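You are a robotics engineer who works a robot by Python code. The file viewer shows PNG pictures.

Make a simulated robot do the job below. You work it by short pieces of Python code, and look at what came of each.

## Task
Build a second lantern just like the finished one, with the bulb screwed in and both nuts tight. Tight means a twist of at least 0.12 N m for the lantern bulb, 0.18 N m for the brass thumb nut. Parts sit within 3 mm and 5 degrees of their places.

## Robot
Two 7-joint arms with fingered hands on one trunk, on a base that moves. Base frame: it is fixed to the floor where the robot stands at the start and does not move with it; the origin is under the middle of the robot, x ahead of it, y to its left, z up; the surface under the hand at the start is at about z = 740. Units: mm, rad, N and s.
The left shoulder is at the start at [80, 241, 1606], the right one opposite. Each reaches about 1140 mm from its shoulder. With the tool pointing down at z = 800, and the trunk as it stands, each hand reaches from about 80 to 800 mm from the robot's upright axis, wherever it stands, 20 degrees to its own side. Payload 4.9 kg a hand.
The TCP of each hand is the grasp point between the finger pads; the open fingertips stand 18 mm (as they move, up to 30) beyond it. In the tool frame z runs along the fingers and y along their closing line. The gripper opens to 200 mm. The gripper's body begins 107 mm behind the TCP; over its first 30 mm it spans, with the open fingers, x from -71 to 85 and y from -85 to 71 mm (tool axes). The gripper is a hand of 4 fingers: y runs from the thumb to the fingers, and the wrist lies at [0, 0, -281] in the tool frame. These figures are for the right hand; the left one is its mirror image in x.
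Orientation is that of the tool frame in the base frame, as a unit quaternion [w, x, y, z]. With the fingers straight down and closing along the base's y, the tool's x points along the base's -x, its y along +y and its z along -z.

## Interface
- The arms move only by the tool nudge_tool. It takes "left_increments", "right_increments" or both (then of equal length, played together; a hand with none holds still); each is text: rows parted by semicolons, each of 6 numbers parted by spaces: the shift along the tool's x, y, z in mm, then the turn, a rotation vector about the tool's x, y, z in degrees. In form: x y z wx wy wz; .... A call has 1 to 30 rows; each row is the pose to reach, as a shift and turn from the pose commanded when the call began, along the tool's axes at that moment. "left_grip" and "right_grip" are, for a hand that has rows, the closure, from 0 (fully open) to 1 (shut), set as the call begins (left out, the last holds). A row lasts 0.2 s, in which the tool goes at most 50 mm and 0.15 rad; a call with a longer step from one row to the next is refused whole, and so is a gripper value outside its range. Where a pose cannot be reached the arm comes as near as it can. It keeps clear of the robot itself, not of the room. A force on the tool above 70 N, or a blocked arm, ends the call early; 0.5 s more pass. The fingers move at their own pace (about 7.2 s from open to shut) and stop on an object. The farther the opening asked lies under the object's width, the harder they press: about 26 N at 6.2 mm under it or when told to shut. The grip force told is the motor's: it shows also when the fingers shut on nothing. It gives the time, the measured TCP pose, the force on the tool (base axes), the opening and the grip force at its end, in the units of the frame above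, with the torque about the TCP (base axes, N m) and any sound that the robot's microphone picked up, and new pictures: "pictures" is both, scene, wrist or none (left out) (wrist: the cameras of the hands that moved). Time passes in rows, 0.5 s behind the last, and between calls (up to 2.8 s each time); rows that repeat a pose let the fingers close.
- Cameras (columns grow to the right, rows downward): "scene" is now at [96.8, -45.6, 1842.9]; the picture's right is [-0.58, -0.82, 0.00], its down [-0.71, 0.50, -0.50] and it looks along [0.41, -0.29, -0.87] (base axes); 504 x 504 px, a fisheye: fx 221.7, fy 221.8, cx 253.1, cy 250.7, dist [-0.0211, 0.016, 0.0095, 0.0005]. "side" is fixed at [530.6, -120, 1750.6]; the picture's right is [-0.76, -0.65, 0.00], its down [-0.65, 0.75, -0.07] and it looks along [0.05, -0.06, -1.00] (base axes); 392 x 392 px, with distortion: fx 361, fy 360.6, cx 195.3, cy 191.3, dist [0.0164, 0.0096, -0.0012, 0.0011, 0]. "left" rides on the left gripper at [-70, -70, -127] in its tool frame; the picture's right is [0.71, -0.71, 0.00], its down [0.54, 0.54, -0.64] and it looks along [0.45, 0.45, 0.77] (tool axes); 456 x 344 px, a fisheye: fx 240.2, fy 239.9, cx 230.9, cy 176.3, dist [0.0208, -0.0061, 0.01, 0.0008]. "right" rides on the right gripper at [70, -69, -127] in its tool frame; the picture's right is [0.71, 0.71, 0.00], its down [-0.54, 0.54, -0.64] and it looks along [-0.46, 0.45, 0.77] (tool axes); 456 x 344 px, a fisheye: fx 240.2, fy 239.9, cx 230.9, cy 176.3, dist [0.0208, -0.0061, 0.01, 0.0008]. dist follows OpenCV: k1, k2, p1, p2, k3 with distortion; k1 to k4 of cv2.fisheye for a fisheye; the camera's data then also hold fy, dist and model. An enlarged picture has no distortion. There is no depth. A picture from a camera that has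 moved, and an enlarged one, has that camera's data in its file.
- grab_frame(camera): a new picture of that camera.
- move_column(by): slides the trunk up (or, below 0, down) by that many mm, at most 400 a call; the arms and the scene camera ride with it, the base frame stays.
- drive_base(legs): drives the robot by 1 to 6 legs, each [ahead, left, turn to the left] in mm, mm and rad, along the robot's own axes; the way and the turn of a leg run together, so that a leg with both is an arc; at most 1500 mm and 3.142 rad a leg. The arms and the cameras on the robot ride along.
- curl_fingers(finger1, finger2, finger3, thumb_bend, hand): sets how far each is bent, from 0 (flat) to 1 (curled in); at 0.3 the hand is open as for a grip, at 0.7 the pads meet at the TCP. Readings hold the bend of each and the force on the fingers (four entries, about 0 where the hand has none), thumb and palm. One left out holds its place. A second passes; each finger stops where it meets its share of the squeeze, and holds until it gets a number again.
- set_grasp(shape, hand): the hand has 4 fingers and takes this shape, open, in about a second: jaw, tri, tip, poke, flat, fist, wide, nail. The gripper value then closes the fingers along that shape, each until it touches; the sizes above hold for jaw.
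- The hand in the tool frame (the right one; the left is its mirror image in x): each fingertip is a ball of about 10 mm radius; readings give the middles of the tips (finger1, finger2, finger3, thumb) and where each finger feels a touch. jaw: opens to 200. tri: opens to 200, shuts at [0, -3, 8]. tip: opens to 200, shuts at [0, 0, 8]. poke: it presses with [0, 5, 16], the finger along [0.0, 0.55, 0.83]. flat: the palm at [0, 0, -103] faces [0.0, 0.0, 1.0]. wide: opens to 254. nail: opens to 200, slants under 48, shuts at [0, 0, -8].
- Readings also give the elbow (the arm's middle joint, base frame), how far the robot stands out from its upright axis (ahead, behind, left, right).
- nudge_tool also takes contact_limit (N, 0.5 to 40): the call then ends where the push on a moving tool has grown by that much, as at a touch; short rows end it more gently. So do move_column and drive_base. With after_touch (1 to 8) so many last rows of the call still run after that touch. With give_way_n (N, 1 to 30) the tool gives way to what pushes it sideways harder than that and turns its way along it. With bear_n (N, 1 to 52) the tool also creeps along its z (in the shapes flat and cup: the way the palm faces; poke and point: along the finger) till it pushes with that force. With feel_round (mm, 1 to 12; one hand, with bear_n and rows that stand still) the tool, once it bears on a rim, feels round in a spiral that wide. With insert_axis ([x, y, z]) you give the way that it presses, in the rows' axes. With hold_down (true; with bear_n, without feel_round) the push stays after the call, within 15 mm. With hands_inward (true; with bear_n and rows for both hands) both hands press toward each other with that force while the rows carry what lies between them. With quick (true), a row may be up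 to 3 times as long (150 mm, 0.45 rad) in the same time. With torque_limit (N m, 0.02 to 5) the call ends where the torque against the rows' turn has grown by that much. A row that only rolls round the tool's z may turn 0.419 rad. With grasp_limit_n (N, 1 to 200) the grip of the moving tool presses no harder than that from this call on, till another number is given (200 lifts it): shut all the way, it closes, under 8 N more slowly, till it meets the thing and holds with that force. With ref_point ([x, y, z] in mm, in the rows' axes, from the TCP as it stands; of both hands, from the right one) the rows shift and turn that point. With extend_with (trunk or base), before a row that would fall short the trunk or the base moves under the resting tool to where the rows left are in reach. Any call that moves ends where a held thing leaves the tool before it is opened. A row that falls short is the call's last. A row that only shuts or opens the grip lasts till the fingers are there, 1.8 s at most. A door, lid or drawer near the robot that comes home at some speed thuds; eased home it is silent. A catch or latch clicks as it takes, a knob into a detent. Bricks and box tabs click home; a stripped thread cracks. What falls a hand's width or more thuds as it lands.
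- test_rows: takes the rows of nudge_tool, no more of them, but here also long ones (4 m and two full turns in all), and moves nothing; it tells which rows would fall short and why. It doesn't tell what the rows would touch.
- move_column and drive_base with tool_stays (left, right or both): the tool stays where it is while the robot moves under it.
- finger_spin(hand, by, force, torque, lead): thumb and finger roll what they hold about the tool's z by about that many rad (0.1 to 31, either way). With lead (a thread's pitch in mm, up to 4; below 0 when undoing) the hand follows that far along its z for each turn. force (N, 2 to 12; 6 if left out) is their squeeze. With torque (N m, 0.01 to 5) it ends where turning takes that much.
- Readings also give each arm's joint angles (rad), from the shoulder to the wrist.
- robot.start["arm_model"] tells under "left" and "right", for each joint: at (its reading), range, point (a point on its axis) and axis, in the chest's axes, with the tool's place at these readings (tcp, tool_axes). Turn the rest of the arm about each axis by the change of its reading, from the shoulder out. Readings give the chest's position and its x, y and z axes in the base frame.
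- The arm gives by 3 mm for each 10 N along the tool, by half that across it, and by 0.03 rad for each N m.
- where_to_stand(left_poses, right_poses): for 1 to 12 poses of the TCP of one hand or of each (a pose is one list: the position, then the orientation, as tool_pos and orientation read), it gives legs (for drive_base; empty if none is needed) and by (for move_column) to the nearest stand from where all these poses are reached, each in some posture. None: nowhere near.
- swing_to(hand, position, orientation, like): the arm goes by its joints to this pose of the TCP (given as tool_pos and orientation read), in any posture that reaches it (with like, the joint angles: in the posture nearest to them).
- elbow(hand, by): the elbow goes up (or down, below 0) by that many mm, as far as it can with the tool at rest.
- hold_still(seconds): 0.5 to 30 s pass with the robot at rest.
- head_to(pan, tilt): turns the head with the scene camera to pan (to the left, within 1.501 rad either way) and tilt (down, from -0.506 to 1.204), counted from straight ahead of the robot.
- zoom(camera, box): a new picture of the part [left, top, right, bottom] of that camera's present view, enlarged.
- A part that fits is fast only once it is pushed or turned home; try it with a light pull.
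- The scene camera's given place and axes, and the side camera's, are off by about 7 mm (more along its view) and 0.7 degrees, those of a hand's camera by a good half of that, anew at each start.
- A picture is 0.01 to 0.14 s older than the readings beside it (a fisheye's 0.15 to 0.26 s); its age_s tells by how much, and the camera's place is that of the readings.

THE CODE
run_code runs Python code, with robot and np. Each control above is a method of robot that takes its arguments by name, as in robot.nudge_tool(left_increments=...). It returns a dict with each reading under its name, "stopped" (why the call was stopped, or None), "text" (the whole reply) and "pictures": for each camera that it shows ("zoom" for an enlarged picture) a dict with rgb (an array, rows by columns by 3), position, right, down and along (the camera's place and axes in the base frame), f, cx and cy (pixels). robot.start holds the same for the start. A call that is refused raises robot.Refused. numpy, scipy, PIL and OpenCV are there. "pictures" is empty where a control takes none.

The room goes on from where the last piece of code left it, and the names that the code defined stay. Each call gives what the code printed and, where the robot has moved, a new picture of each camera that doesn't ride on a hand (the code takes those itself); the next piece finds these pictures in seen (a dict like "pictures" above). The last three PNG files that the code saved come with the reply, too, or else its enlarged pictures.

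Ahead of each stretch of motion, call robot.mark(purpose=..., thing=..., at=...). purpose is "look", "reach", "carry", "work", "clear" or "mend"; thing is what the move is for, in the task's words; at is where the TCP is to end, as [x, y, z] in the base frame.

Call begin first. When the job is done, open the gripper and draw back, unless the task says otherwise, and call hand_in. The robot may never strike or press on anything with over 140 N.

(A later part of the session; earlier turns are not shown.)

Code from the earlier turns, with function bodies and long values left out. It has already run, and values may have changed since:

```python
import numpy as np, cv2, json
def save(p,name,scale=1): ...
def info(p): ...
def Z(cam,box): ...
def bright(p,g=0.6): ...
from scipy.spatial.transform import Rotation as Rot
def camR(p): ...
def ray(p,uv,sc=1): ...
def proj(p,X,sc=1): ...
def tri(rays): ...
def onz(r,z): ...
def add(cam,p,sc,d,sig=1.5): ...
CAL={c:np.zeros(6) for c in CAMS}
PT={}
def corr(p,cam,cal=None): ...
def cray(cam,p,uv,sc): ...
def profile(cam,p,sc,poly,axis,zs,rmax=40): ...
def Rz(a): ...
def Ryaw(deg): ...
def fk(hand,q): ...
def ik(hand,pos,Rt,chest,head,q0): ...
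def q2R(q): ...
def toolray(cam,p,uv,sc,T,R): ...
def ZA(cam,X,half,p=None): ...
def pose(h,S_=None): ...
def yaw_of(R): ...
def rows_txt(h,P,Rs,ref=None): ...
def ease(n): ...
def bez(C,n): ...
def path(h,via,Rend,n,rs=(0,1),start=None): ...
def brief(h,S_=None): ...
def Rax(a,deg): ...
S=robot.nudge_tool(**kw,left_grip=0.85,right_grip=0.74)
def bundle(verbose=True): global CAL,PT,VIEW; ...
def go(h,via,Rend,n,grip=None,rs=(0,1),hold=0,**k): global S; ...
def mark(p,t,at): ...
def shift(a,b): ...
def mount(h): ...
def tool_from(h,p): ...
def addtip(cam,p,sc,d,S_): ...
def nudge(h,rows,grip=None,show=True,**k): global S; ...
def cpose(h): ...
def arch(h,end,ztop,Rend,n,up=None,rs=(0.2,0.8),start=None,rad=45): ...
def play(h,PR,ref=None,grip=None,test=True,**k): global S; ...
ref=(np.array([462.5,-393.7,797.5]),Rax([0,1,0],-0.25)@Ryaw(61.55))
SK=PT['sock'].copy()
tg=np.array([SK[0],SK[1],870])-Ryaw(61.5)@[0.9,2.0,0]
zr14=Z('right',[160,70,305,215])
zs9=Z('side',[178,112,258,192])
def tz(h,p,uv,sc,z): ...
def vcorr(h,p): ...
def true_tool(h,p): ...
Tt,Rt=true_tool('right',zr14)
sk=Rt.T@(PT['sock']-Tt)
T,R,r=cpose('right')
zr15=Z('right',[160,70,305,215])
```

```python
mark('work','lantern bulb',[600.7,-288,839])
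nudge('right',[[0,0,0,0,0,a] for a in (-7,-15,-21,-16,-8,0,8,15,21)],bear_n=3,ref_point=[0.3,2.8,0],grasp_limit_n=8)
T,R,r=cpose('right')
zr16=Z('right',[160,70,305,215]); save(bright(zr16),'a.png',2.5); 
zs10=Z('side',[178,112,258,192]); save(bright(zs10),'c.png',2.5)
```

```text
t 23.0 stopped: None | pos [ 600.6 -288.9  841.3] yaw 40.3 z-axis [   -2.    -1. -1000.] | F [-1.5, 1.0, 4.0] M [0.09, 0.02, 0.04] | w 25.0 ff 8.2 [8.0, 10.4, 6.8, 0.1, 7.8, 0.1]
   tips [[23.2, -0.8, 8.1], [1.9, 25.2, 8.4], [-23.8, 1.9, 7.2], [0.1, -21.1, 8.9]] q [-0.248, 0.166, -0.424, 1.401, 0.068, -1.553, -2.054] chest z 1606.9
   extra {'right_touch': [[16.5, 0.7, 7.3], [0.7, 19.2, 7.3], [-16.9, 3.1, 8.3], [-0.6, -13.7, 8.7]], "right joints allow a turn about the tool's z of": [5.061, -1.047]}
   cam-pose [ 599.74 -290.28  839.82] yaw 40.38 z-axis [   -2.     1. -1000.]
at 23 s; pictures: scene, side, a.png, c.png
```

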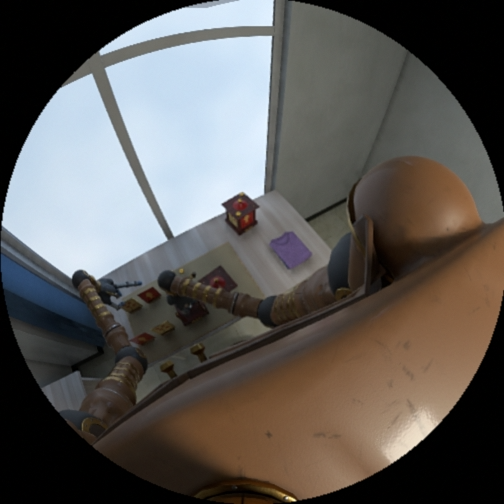

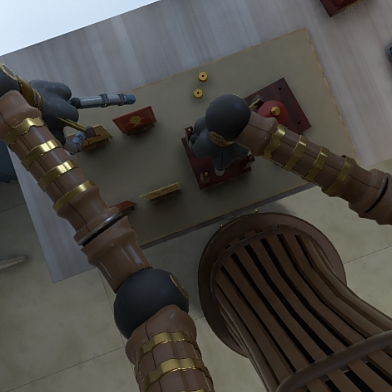

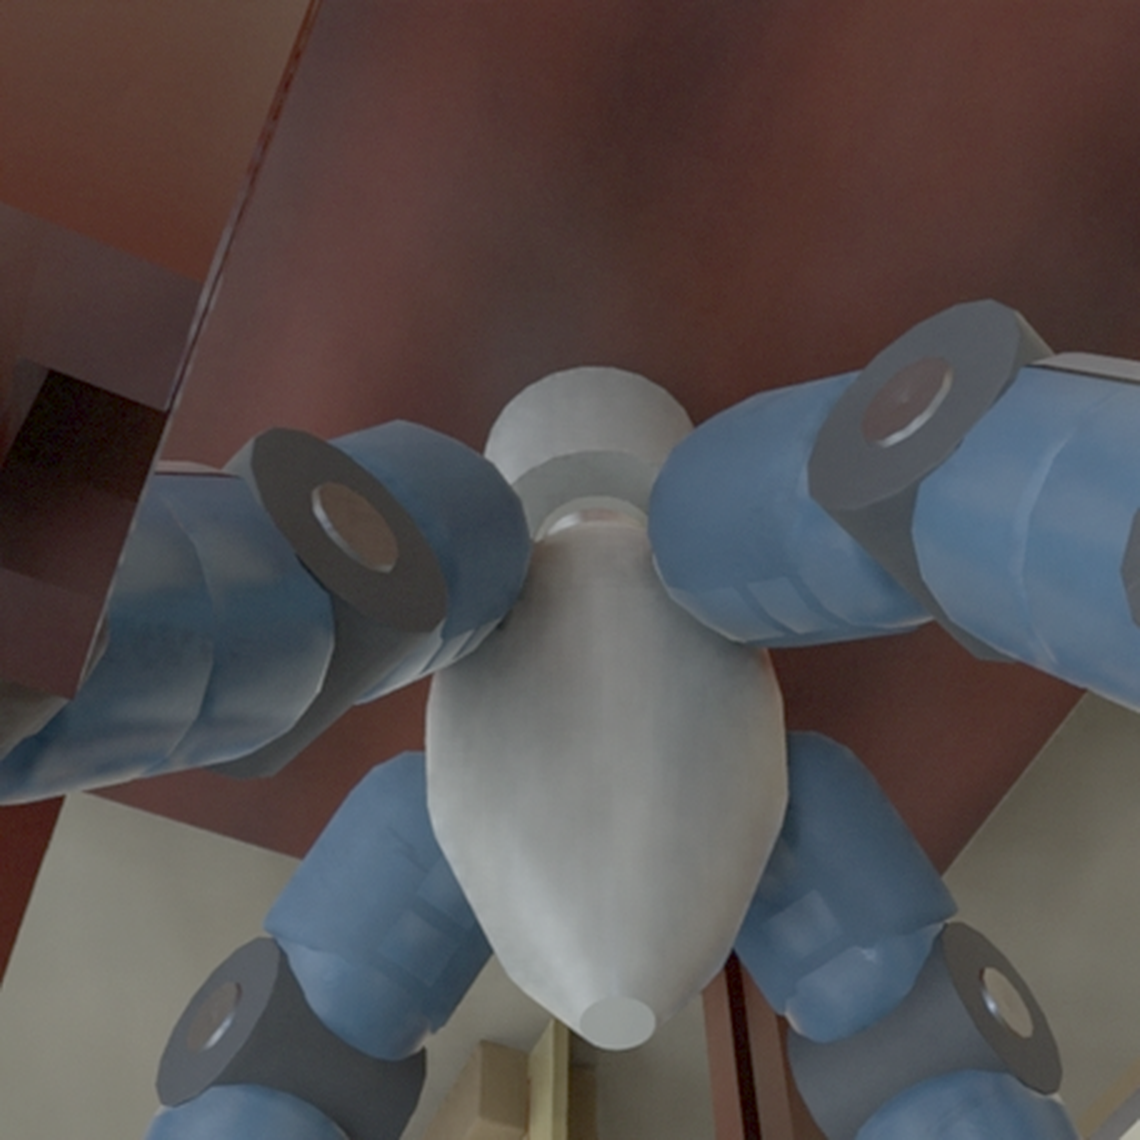

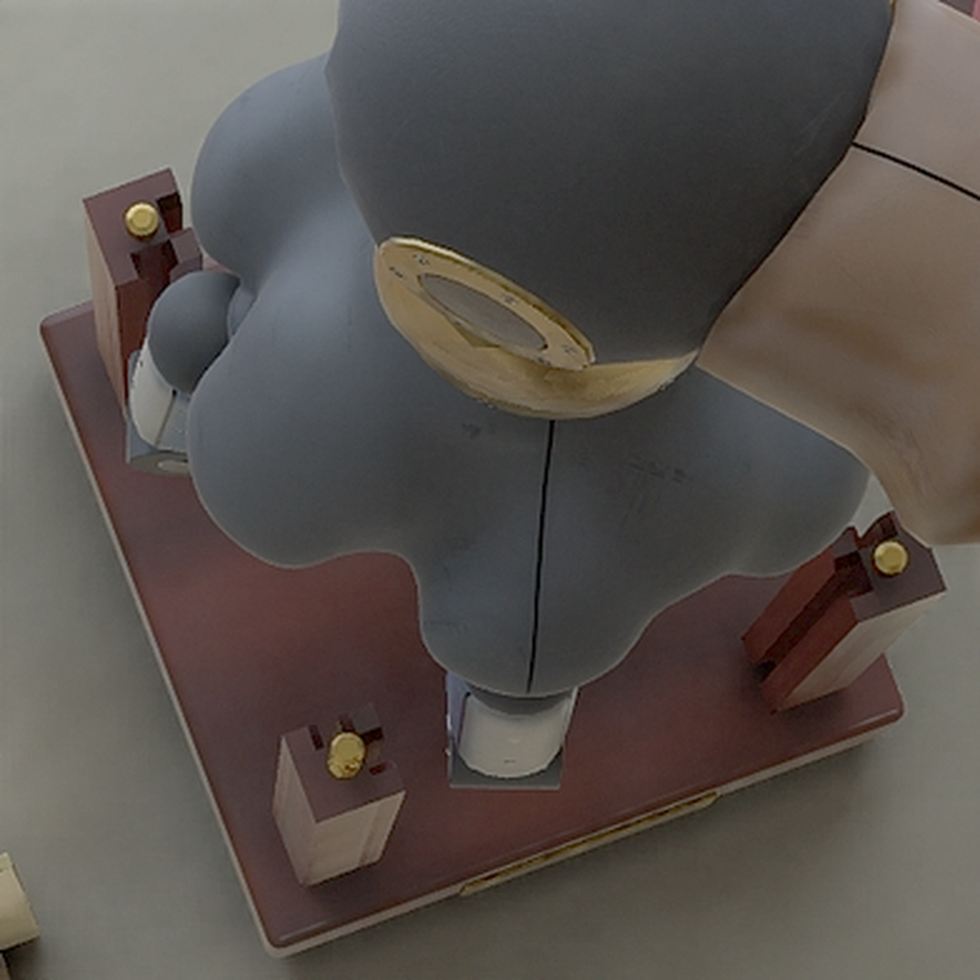

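```python
def line(h):
    T,R=pose(h); print('t',S['time_s'],T,'yaw %.1f'%yaw_of(R),'F',S[h+'_force'],'M',S[h+'_moment'],'w',S[h+'_width'],S[h+'_finger forces'],'c',np.round(tipc(h),1),S['stopped'],S.get('sound',''),[ln for ln in S['text'].split('\n') if ln.split(':')[0] not in robot.start and 'joints allow' not in ln and '_touch' not in ln and 'mean force' not in ln])
def tipc(h):
    t=np.array(S[h+'_fingertips']); return np.array([(t[0,0]+t[2,0])/2,(t[1,1]+t[3,1])/2])
def back(h,ang,shift,grip,fr=(0.2,0.55,0.85,1)):
    nudge(h,[[0]*6]+[[*(np.array(shift)*f),0,0,-ang*f] for f in fr],grip=grip,show=False); line(h)
def fwd(h,ang,dz,fr=(0.15,0.4,0.65,0.87,1),**k):
    nudge(h,[[0]*6]+[[0,0,dz*f,0,0,ang*f] for f in fr],grip=1,show=False,**k); line(h)
back('right',43,[-0.5,2.6,-1.2],0.8)
zq0=Z('right',[160,70,305,215])
for i in range(3):
    fwd('right',44,0,bear_n=2.5,torque_limit=0.15,grasp_limit_n=8)
    if S['stopped']: break
    back('right',44,[0,0,-0.9],0.8)
    if S['stopped']: break
T,R,r=cpose('right')
zq1=Z('right',[160,70,305,215]); save(np.hstack([bright(zq0),bright(zq1)]),'a.png',2); 
zs11=Z('side',[178,112,258,192]); save(bright(zs11),'c.png',2.5)
```

```text
t 25.3 [ 600.  -286.3  841.3] yaw 83.4 F [0.5, -0.1, 0.0] M [-0.01, 0.02, 0.01] w 39.6 [0.0, 0.1, 0.0, 0.1, 0.1, 0.0] c [0.6 0. ] None  []
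t 28.1 [ 599.9 -287.5  840.2] yaw 39.0 F [0.0, -1.8, 2.3] M [-0.02, 0.0, 0.07] w 29.1 [8.3, 8.0, 6.3, 0.0, 8.3, 0.0] c [-0.5  0.9] None  []
t 30.4 [ 600.  -287.5  840.3] yaw 83.5 F [-0.1, -0.5, 0.4] M [0.03, 0.03, -0.06] w 38.0 [0.0, 0.1, 0.0, 0.0, 0.1, 0.0] c [-0.7  0.4] None  []
t 33.4 [ 600.3 -288.3  837. ] yaw 38.9 F [-0.6, -1.3, 2.2] M [0.02, 0.02, 0.02] w 28.8 [7.9, 8.5, 8.0, 0.0, 8.3, 0.0] c [0.2 0.9] None  []
t 35.6 [ 600.9 -287.3  838. ] yaw 83.2 F [0.6, 0.1, 0.1] M [0.0, -0.01, 0.0] w 39.0 [0.1, 0.0, 0.0, 0.0, 0.0, 0.0] c [0.6 0.1] None  []
t 38.3 [ 600.  -287.5  835.4] yaw 39.3 F [-2.2, 0.2, 2.4] M [0.01, 0.06, 0.04] w 28.7 [8.4, 8.2, 6.9, 0.0, 6.8, 0.0] c [-0.1  0.5] None  []
t 40.6 [ 598.6 -287.9  836.2] yaw 83.2 F [-0.1, -0.6, 0.4] M [-0.01, -0.01, 0.0] w 39.8 [0.0, 0.1, 0.0, 0.0, 0.0, 0.0] c [-0.3 -0.3] None  []
   cam-pose [ 598.27 -287.64  834.65] yaw 83.36 z-axis [   -5.    -1. -1000.]
at 41 s; pictures: scene, side, a.png, c.png
```

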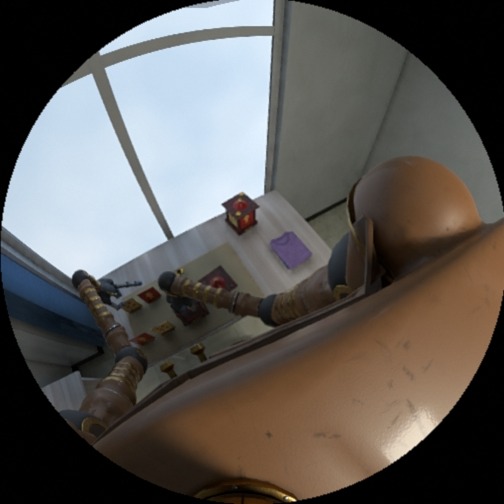

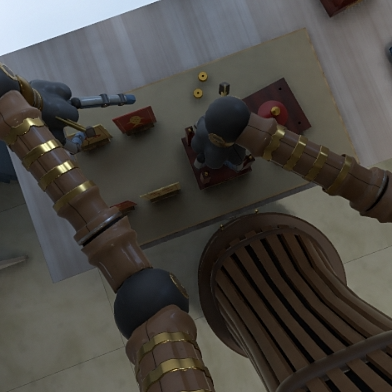

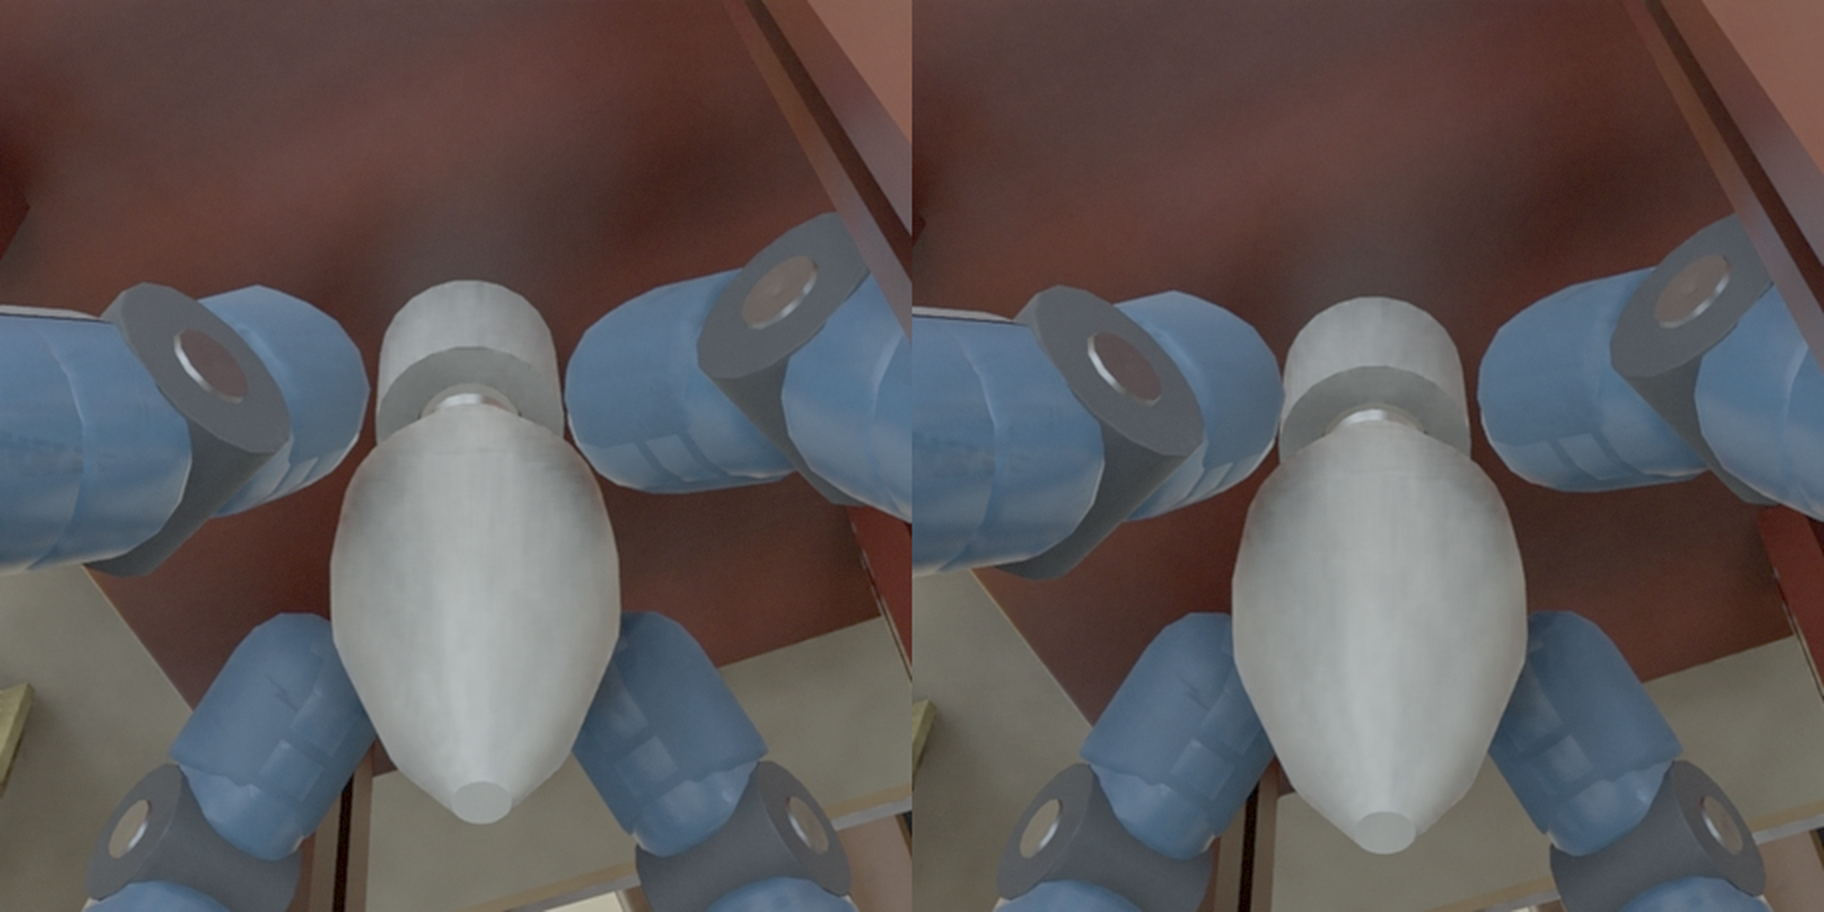

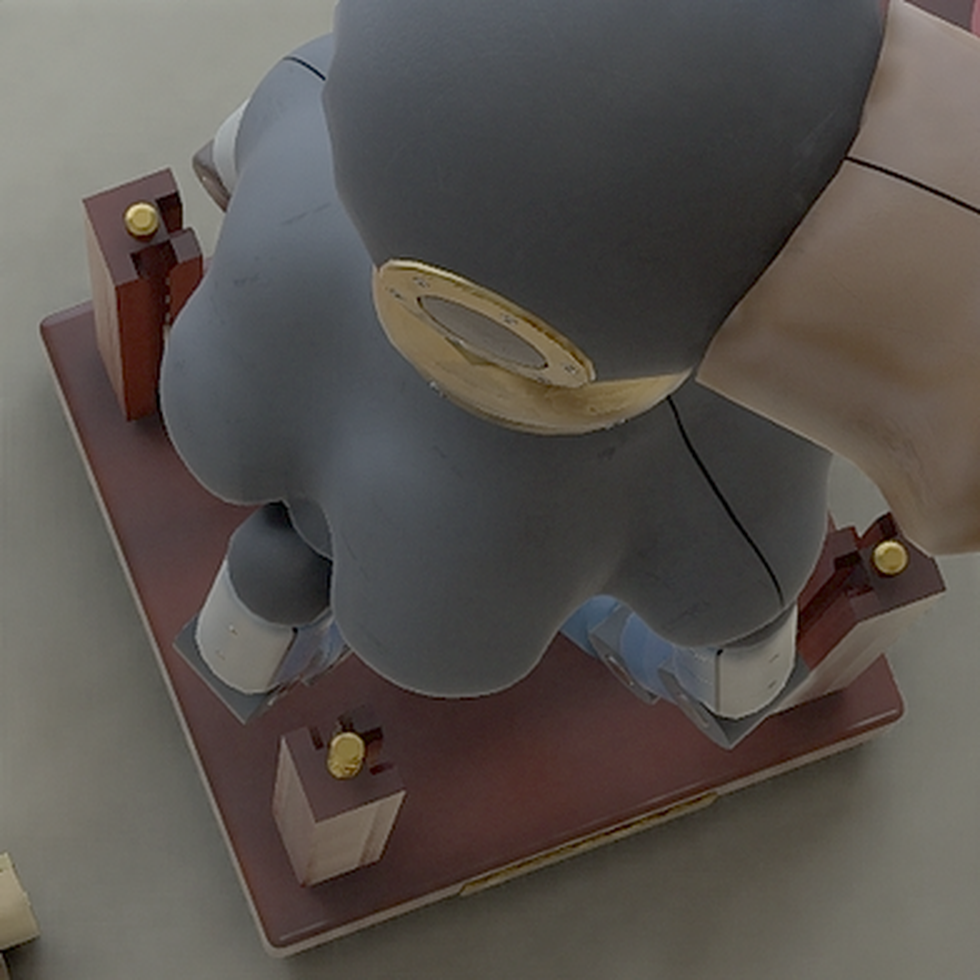

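```python
def tipheight(p,edge,tip,sc,zt=None):
    T,R=tool_from('right',p); zs=(zt or T[2])-800.7
    c=tz('right',p,edge,sc,zs)+np.array([-1,1,0])*13.4/2**.5
    o,d=toolray('right',p,tip,sc,T,R); t=((c-o)[:2]@d[:2])/(d[:2]@d[:2]); X=o+d*t
    print('axis',c,'tip',X,'height over socket',zs-X[2])
tipheight(zq0,(469,346),(482,803),2); tipheight(zq1,(1375-912,365),(1385-912,833),2); tipheight(zr16,(592,448),(617,1023),2.5)
zq2=Z('right',[195,95,275,150]); save(bright(zq2),'a.png',2)
```

```text
axis [-0.69  1.23 39.68] tip [ -0.55   1.36 -31.84] height over socket 71.51233889015943
axis [-1.16  0.44 33.95] tip [ -1.09   0.51 -36.11] height over socket 70.05750996744179
axis [-1.33  2.72 39.12] tip [ -0.78   3.22 -32.53] height over socket 71.64958356651017
at 41 s; pictures: a.png
```

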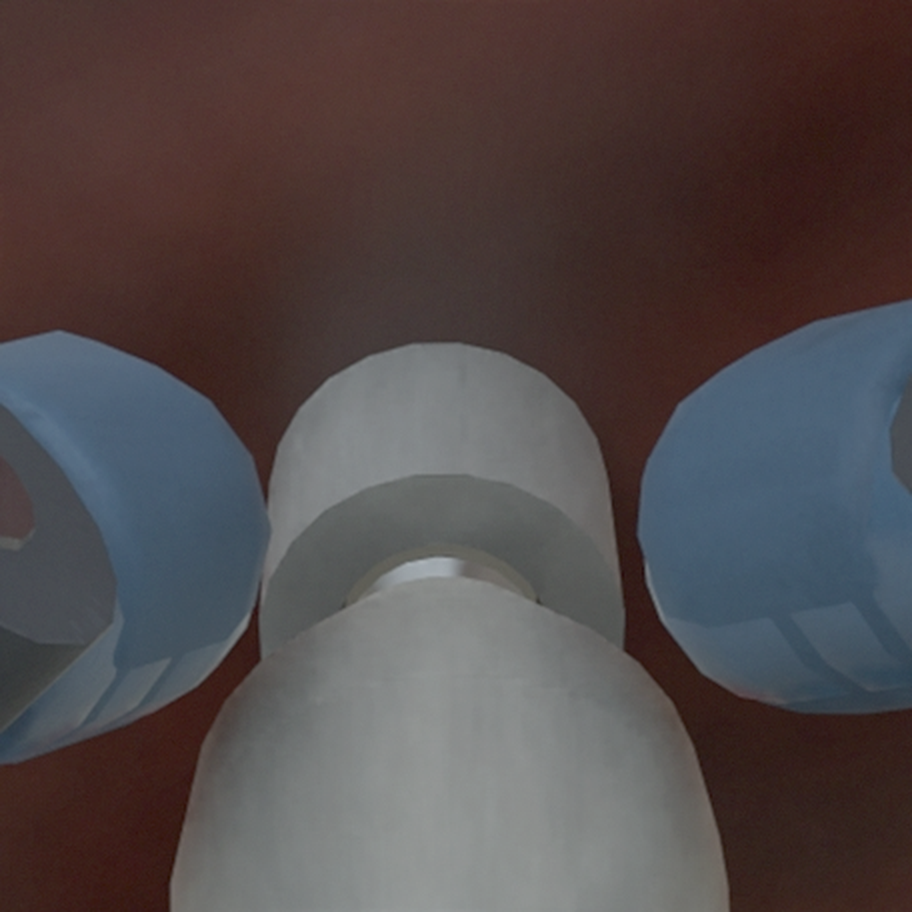

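```python
FR7=(0.1,0.26,0.42,0.58,0.74,0.9,1)
def autotip(p):
    pass
done=False
for i in range(6):
    fwd('right',44,0.4,fr=FR7,torque_limit=0.14,grasp_limit_n=4)
    if S['stopped'] or S['right_moment'][2]>0.11: done=True; break
    back('right',44,[-0.6,0.3,-3] if i==0 else [0,0,-0.2],0.8)
    if S['stopped']: break
T,R,r=cpose('right')
zq3=Z('right',[160,70,305,215]); save(bright(zq3),'a.png',2); 
zs11=Z('side',[178,112,258,192]); save(bright(zs11),'c.png',2.5)
```

```text
t 43.2 [ 599.5 -287.2  834.9] yaw 39.3 F [-1.3, -0.3, 0.6] M [0.02, 0.04, 0.04] w 29.1 [3.8, 4.3, 3.2, 0.1, 3.1, 0.0] c [-0.8  0.5] None  []
t 45.5 [ 600.4 -287.3  838.4] yaw 83.2 F [0.3, 0.1, -0.1] M [-0.02, -0.05, 0.0] w 39.7 [0.0, 0.1, 0.1, 0.0, 0.0, 0.1] c [ 0.  -0.4] None  []
t 48.0 [ 600.3 -287.7  838.8] yaw 39.0 F [1.6, 0.4, 0.2] M [0.03, -0.06, 0.03] w 30.6 [3.1, 3.2, 3.8, 0.0, 4.2, 0.1] c [0.9 0.7] None  []
t 50.3 [ 599.1 -286.4  838.1] yaw 83.5 F [-0.4, -0.2, -0.5] M [0.01, 0.02, -0.03] w 38.6 [0.0, 0.0, 0.0, 0.1, 0.0, 0.0] c [-0.1  0.2] None  []
t 52.8 [ 598.7 -286.7  837.6] yaw 39.2 F [0.3, -2.7, -0.6] M [0.0, 0.01, 0.02] w 29.1 [4.2, 3.6, 2.9, 0.1, 3.9, 0.0] c [1.  0.2] None  []
t 55.1 [ 598.6 -286.3  838.4] yaw 83.3 F [-0.3, 0.2, 0.7] M [-0.01, -0.03, -0.02] w 37.9 [0.0, 0.1, 0.0, 0.0, 0.0, 0.0] c [0.1 0.7] None  []
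t 57.5 [ 598.4 -288.6  837.2] yaw 39.3 F [0.0, -0.9, 1.4] M [0.0, 0.0, 0.04] w 29.0 [3.6, 5.1, 3.9, 0.0, 5.0, 0.1] c [0.9 1.1] None  []
t 59.7 [ 600.6 -284.8  838.2] yaw 83.5 F [-0.3, -0.7, 0.4] M [-0.02, 0.02, 0.0] w 38.8 [0.0, 0.0, 0.0, 0.1, 0.0, 0.1] c [0.8 0.3] None  []
t 62.4 [ 599.5 -287.3  838.6] yaw 39.2 F [0.3, -2.5, 2.9] M [-0.04, 0.02, 0.02] w 29.0 [4.7, 4.0, 3.4, 0.0, 5.0, 0.0] c [0.6 0.3] None  []
t 64.6 [ 599.5 -287.6  839.1] yaw 83.4 F [0.4, 0.1, -0.3] M [-0.03, 0.0, 0.01] w 40.8 [0.0, 0.1, 0.0, 0.0, 0.0, 0.0] c [ 0.3 -0.4] None  []
t 67.1 [ 599.3 -287.5  838.8] yaw 39.3 F [-1.8, -0.6, 1.1] M [0.02, 0.04, 0.01] w 30.2 [3.7, 3.6, 3.0, 0.0, 1.7, 0.0] c [0.7 0. ] None  []
t 69.2 [ 601.1 -289.2  837. ] yaw 83.7 F [0.0, -0.3, 0.8] M [0.01, -0.03, -0.01] w 40.0 [0.0, 0.0, 0.0, 0.0, 0.0, 0.0] c [0.2 0.4] None  []
   cam-pose [ 600.2  -288.46  835.89] yaw 83.66 z-axis [   -6.    -4. -1000.]
at 69 s; pictures: scene, side, a.png, c.png
```

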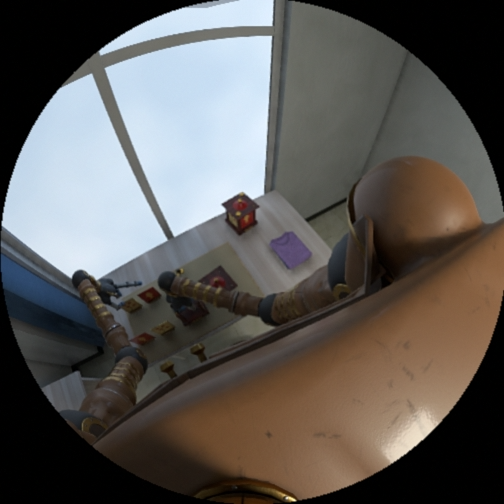

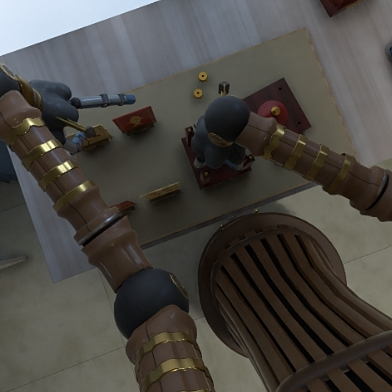

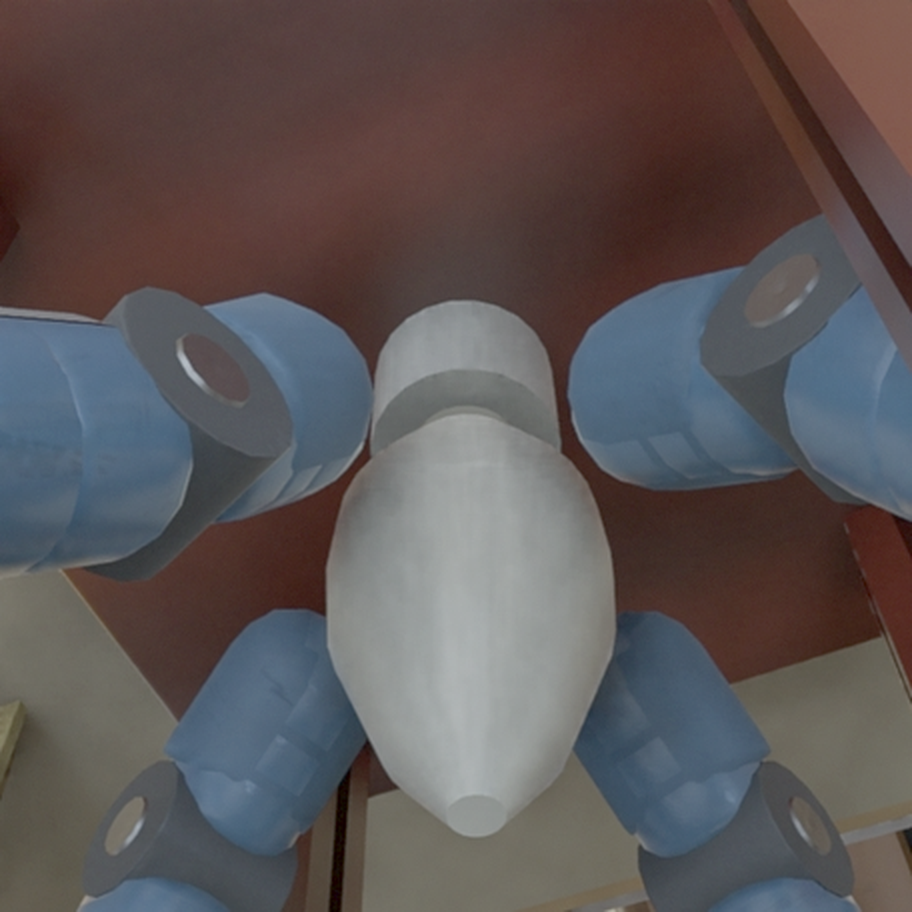

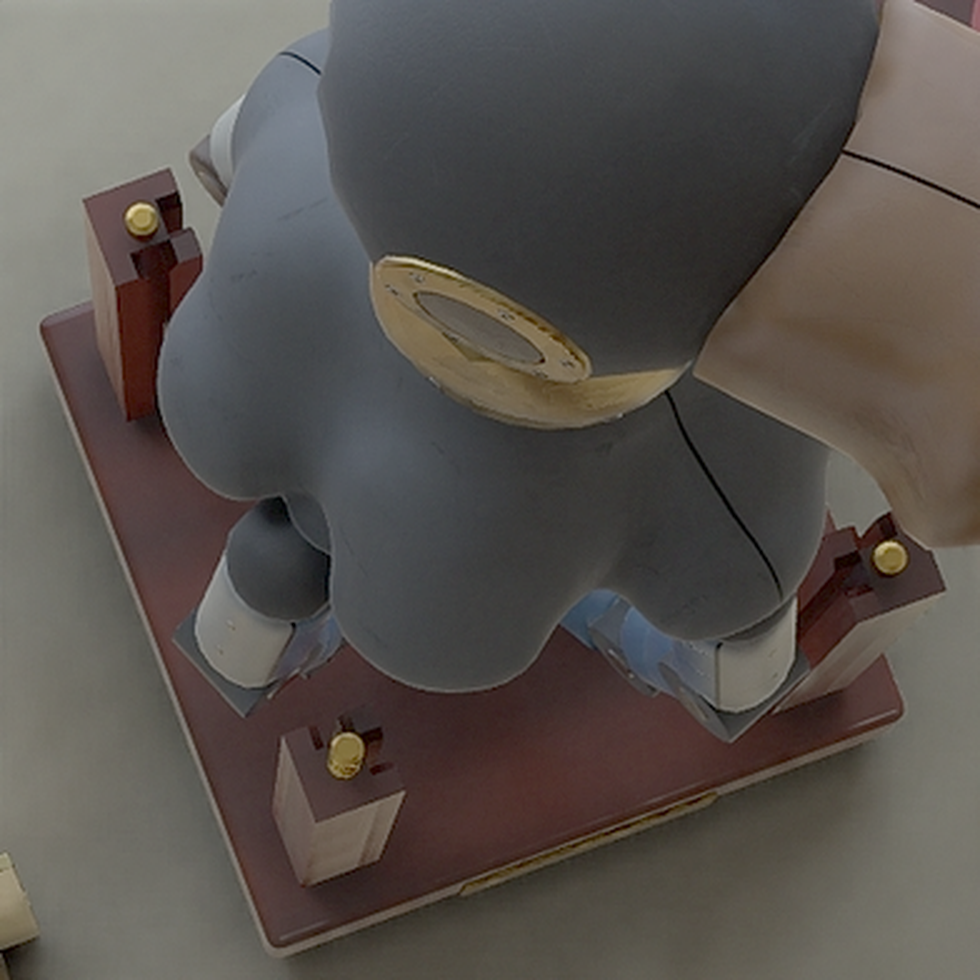

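```python
tipheight(zq3,(465,369),(477,816),2)
for i in range(7):
    fwd('right',44,0.4,fr=FR7,torque_limit=0.13,grasp_limit_n=4)
    if S['stopped'] or S['right_moment'][2]>0.09: done=True; break
    back('right',44,[-0.4,0.5,-0.2] if i==0 else [0,0,-0.2],0.8)
    if S['stopped']: break
T,R,r=cpose('right')
zq4=Z('right',[160,70,305,215]); save(bright(zq4),'a.png',2); 
zs11=Z('side',[178,112,258,192]); save(bright(zs11),'c.png',2.5)
```

```text
axis [-1.82  1.52 35.19] tip [ -1.62   1.71 -32.66] height over socket 67.85443576880569
t 71.9 [ 600.  -288.3  836.7] yaw 39.3 F [0.4, -3.2, -0.5] M [-0.02, -0.03, 0.02] w 26.5 [4.8, 3.9, 5.0, 0.0, 4.4, 0.0] c [-0.2  1.7] None  []
t 74.3 [ 600.2 -285.8  837.6] yaw 83.4 F [-1.0, -0.2, 0.8] M [-0.06, -0.04, -0.02] w 38.9 [0.1, 0.0, 0.0, 0.0, 0.1, 0.0] c [-0.1  0.2] None  []
t 76.9 [ 600.2 -287.6  836.8] yaw 39.3 F [-0.5, -1.9, -0.7] M [-0.02, 0.04, 0.01] w 28.0 [4.0, 4.7, 2.5, 0.1, 4.0, 0.1] c [0.6 0.5] None  []
t 79.2 [ 599.2 -287.8  837.4] yaw 83.5 F [0.0, -0.1, 0.8] M [0.03, -0.01, 0.01] w 39.9 [0.0, 0.1, 0.0, 0.0, 0.0, 0.0] c [ 0.2 -0.2] None  []
t 81.5 [ 600.2 -286.6  838.3] yaw 39.4 F [-1.5, 1.0, -0.6] M [0.0, 0.04, 0.0] w 31.0 [3.5, 4.1, 3.4, 0.0, 2.9, 0.1] c [0.2 0.7] None  []
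t 83.5 [ 600.6 -287.1  838.1] yaw 83.4 F [-0.2, -0.4, -0.6] M [-0.01, -0.01, 0.0] w 39.4 [0.1, 0.0, 0.1, 0.0, 0.0, 0.1] c [0.2 0.4] None  []
t 86.1 [ 599.7 -289.3  837.2] yaw 38.9 F [-0.6, -2.1, 1.8] M [-0.05, 0.03, 0.03] w 29.1 [5.1, 4.8, 4.2, 0.0, 4.5, 0.0] c [0.1 0.8] None  []
t 88.4 [ 600.4 -286.3  836.4] yaw 83.4 F [0.1, -1.3, -0.4] M [-0.05, -0.01, 0.0] w 39.7 [0.0, 0.0, 0.1, 0.0, 0.0, 0.0] c [-0.1  0.8] None  []
t 91.4 [ 601.1 -287.6  836.1] yaw 39.4 F [0.4, -0.9, -1.3] M [-0.04, 0.01, 0.05] w 29.0 [3.3, 3.1, 2.9, 0.0, 3.2, 0.0] c [1.  0.9] None  []
t 94.4 [ 599.2 -287.3  836.2] yaw 83.1 F [0.4, 0.2, -1.1] M [0.02, -0.02, -0.02] w 38.6 [0.0, 0.0, 0.1, 0.0, 0.0, 0.0] c [ 0.7 -0.2] None  []
t 96.7 [ 599.4 -287.5  835.7] yaw 39.0 F [0.5, -3.4, -0.4] M [-0.02, -0.02, 0.02] w 28.4 [5.2, 3.5, 3.3, 0.0, 4.1, 0.0] c [0.4 0.7] None  []
t 99.0 [ 598.5 -284.9  836.6] yaw 83.7 F [-0.8, 0.0, 0.1] M [0.02, 0.01, 0.0] w 38.7 [0.0, 0.0, 0.0, 0.0, 0.0, 0.0] c [-0.1 -0.6] None  []
t 101.6 [ 600.6 -286.5  836. ] yaw 39.2 F [1.3, -1.3, 2.2] M [-0.05, 0.05, 0.02] w 27.5 [5.7, 4.7, 3.3, 0.1, 5.9, 0.0] c [ 1.2 -0.1] None  []
t 103.9 [ 600.5 -287.7  837.2] yaw 83.4 F [0.0, 0.3, 0.5] M [0.03, -0.01, 0.01] w 40.6 [0.0, 0.1, 0.0, 0.0, 0.0, 0.1] c [ 0.9 -0.1] None  []
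   cam-pose [ 600.18 -285.19  836.62] yaw 83.36 z-axis [   -3.    -5. -1000.]
at 104 s; pictures: scene, side, a.png, c.png
```

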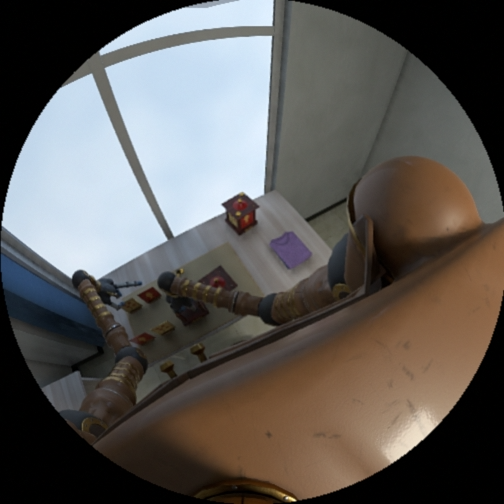

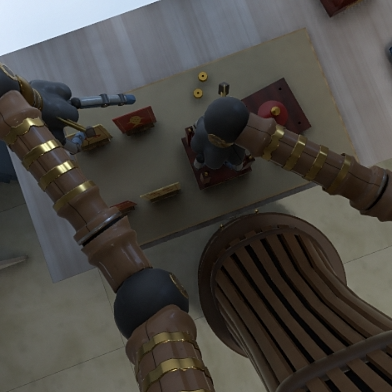

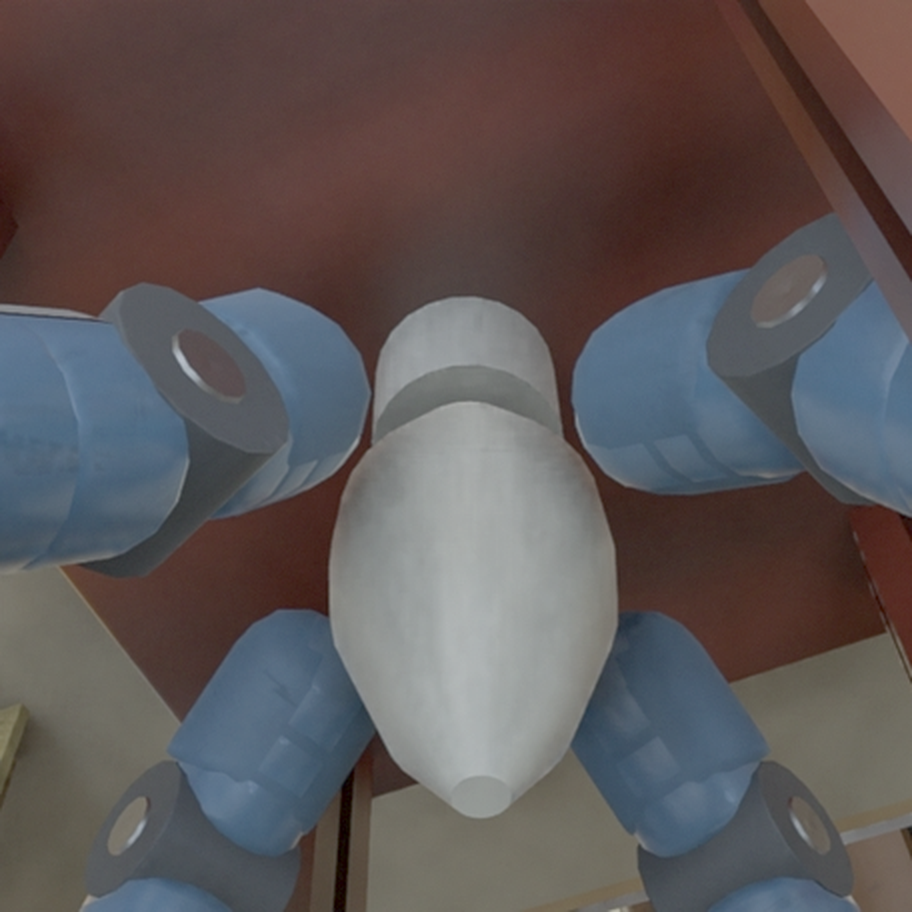

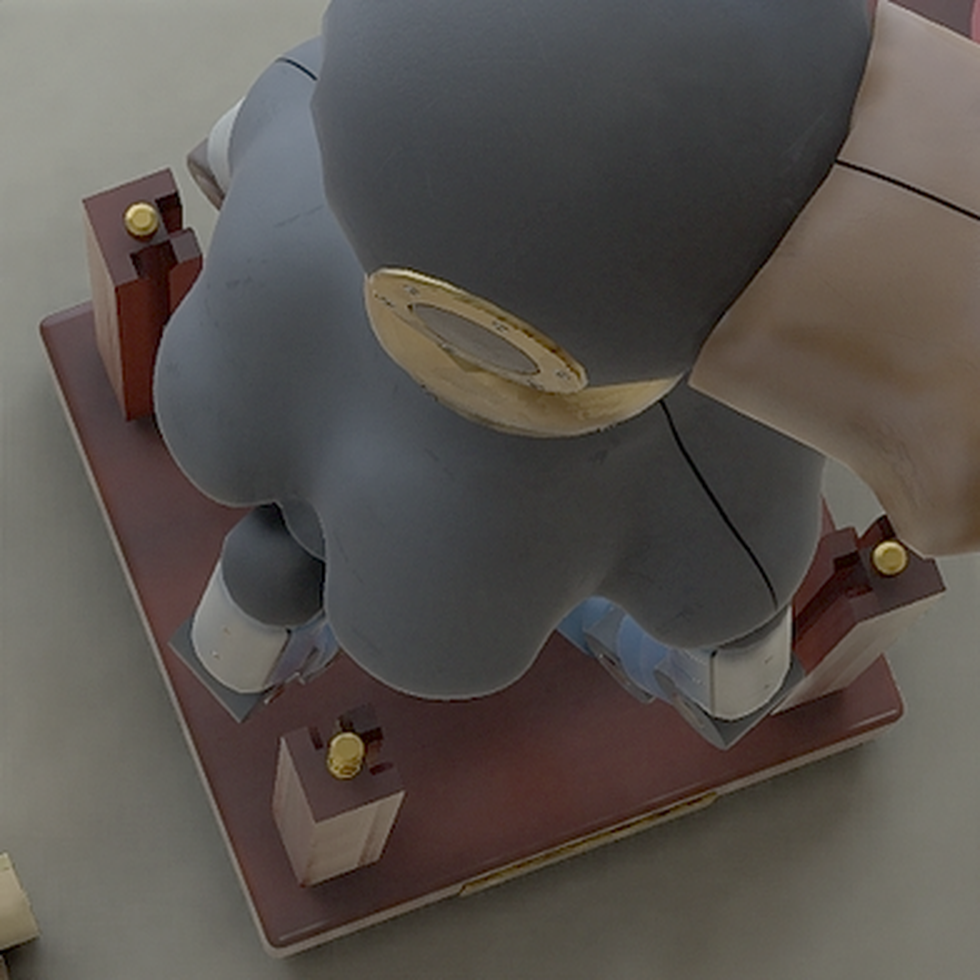

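```python
tipheight(zq4,(468,365),(481,797),2,835.5)
for i in range(6):
    fwd('right',44,0.4,fr=FR7,torque_limit=0.13,grasp_limit_n=4)
    if S['stopped'] or S['right_moment'][2]>0.09: done=True; break
    back('right',44,[0,0,-0.4],0.8)
    if S['stopped']: break
T,R,r=cpose('right')
zq5=Z('right',[160,70,305,215]); save(bright(zq5),'a.png',2); 
zs11=Z('side',[178,112,258,192]); save(bright(zs11),'c.png',2.5)
```

```text
axis [-1.    1.23 34.8 ] tip [ -0.76   1.46 -30.79] height over socket 65.58675033571335
t 106.6 [ 600.2 -286.9  836.7] yaw 39.2 F [-0.8, -2.8, 0.1] M [-0.03, 0.0, 0.05] w 30.3 [3.9, 3.3, 3.8, 0.0, 3.5, 0.0] c [0.4 0.6] None  []
t 108.8 [ 600.3 -287.   836.9] yaw 83.4 F [0.9, 0.1, -0.6] M [0.03, 0.01, -0.02] w 39.0 [0.1, 0.1, 0.1, 0.0, 0.0, 0.0] c [ 0.5 -0.9] None  []
t 111.3 [ 599.5 -286.7  835.4] yaw 39.2 F [-1.2, -0.9, -0.1] M [0.02, 0.02, 0.0] w 30.1 [3.4, 4.0, 3.0, 0.1, 3.9, 0.0] c [0.6 0.5] None  []
t 113.4 [ 600.8 -286.7  836.2] yaw 83.7 F [0.3, -0.6, -0.7] M [0.05, 0.0, -0.02] w 39.3 [0.0, 0.1, 0.0, 0.0, 0.1, 0.1] c [0.5 0.1] None  []
t 115.7 [ 599.8 -286.2  835.8] yaw 39.3 F [-1.0, -3.6, 0.9] M [-0.02, 0.0, 0.02] w 29.9 [5.2, 3.7, 3.1, 0.0, 3.9, 0.0] c [ 0.4 -0.1] None  []
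t 118.5 [ 599.2 -286.8  837.2] yaw 83.1 F [0.1, -0.1, -0.6] M [-0.03, 0.01, 0.0] w 39.2 [0.0, 0.0, 0.0, 0.1, 0.1, 0.0] c [-0.2  0.5] None  []
t 120.8 [ 598.2 -287.9  835.8] yaw 39.3 F [0.2, -1.3, -0.1] M [-0.04, -0.03, 0.05] w 29.3 [4.4, 3.5, 3.0, 0.0, 4.3, 0.1] c [0.5 0.7] None  []
t 123.0 [ 599.3 -287.8  837.8] yaw 83.5 F [-0.4, 0.2, 0.7] M [0.0, -0.01, 0.01] w 38.2 [0.0, 0.1, 0.0, 0.1, 0.0, 0.0] c [ 0.7 -0.3] None  []
t 125.6 [ 599.5 -287.6  837.3] yaw 52.0 F [-0.5, -0.4, 0.1] M [0.01, 0.0, 0.15] w 28.0 [4.1, 5.3, 3.5, 0.0, 5.0, 0.0] c [0.2 0.4] stopped in row 7 (right hand): the torque grew by the amount asked; the commanded pose is now the measured one  ['stopped in row 7 (right hand): the torque grew by the amount asked; the commanded pose is now the measured one']
   cam-pose [ 599.1  -287.09  835.16] yaw 52.15 z-axis [   -7.    -0. -1000.]
at 126 s; pictures: scene, side, a.png, c.png
```

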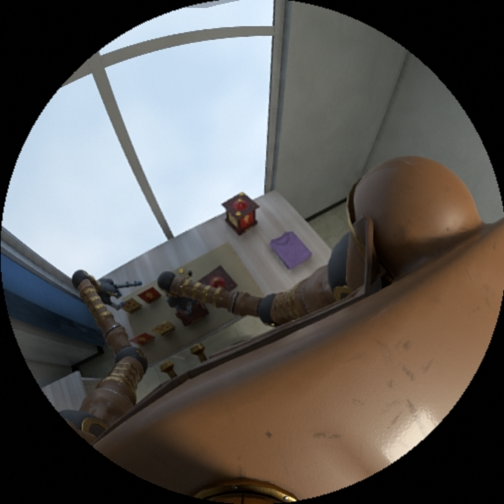

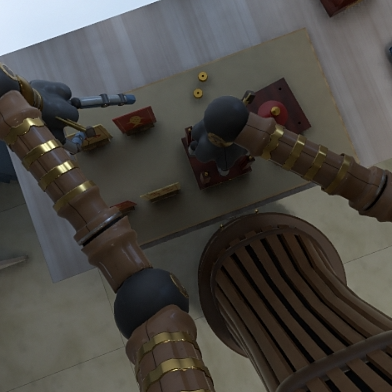

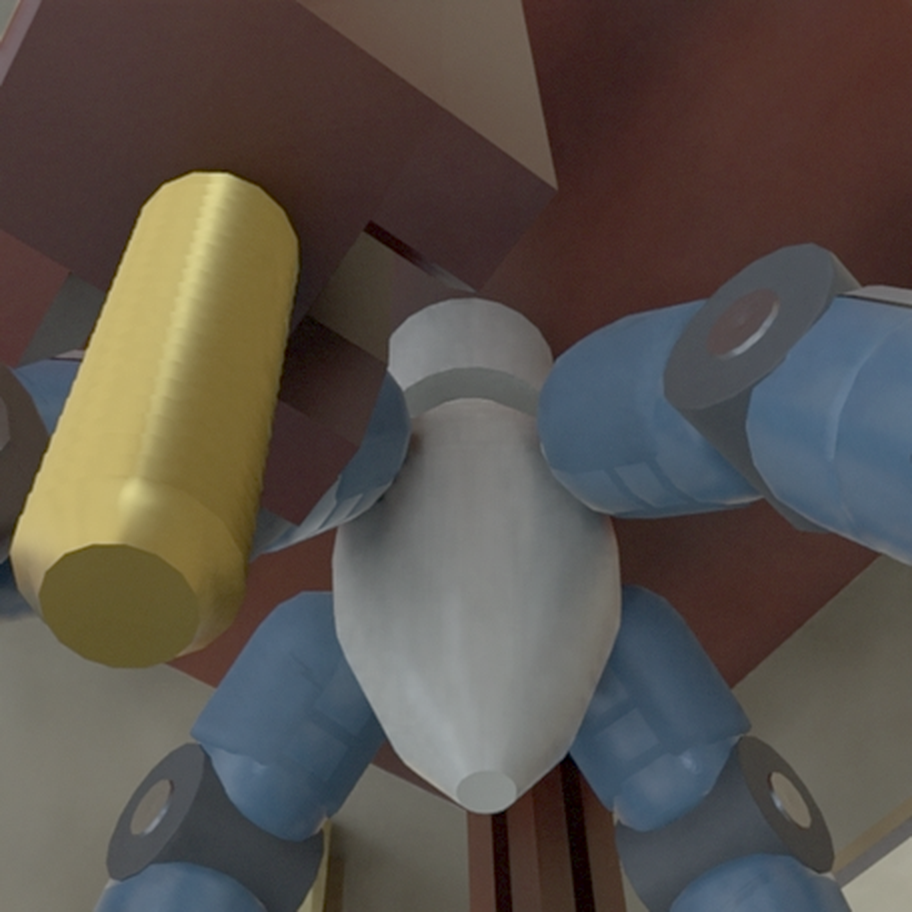

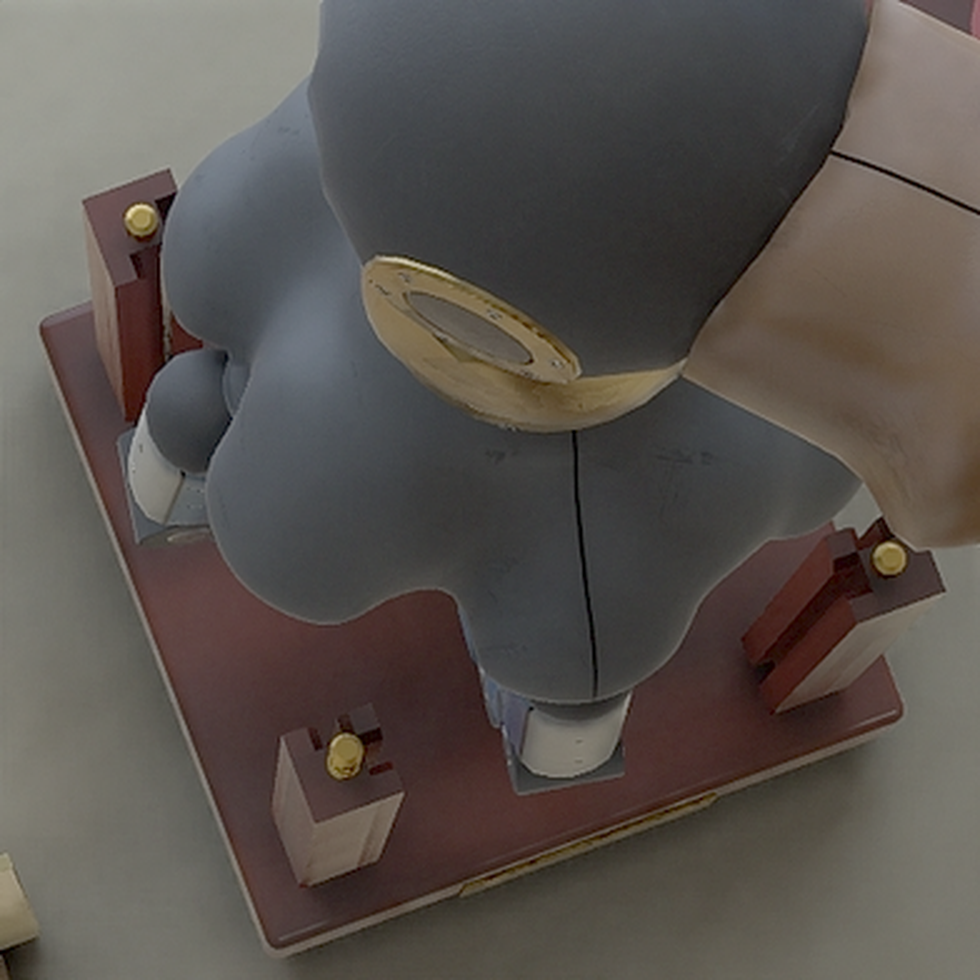

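```python
nudge('right',[[0,0,0,0,0,a] for a in (0.7,1.4,2.1,2.8,3.5)],torque_limit=0.07,grasp_limit_n=6,show=False); line('right')
print(robot.grab_frame(camera='side').keys())
zs11=Z('side',[178,112,258,192]); save(bright(zs11),'c.png',2.5)
```

```text
t 126.8 [ 599.4 -287.7  837.4] yaw 51.2 F [-1.1, -1.9, 0.1] M [0.01, 0.01, 0.19] w 27.2 [6.7, 7.4, 5.2, 0.0, 6.1, 0.0] c [0.9 0.4] stopped in row 4 (right hand): the torque grew by the amount asked; the commanded pose is now the measured one  ['stopped in row 4 (right hand): the torque grew by the amount asked; the commanded pose is now the measured one']
dict_keys(['stopped', 'text', 'taken', 'pictures'])
at 127 s; pictures: scene, side, c.png
```

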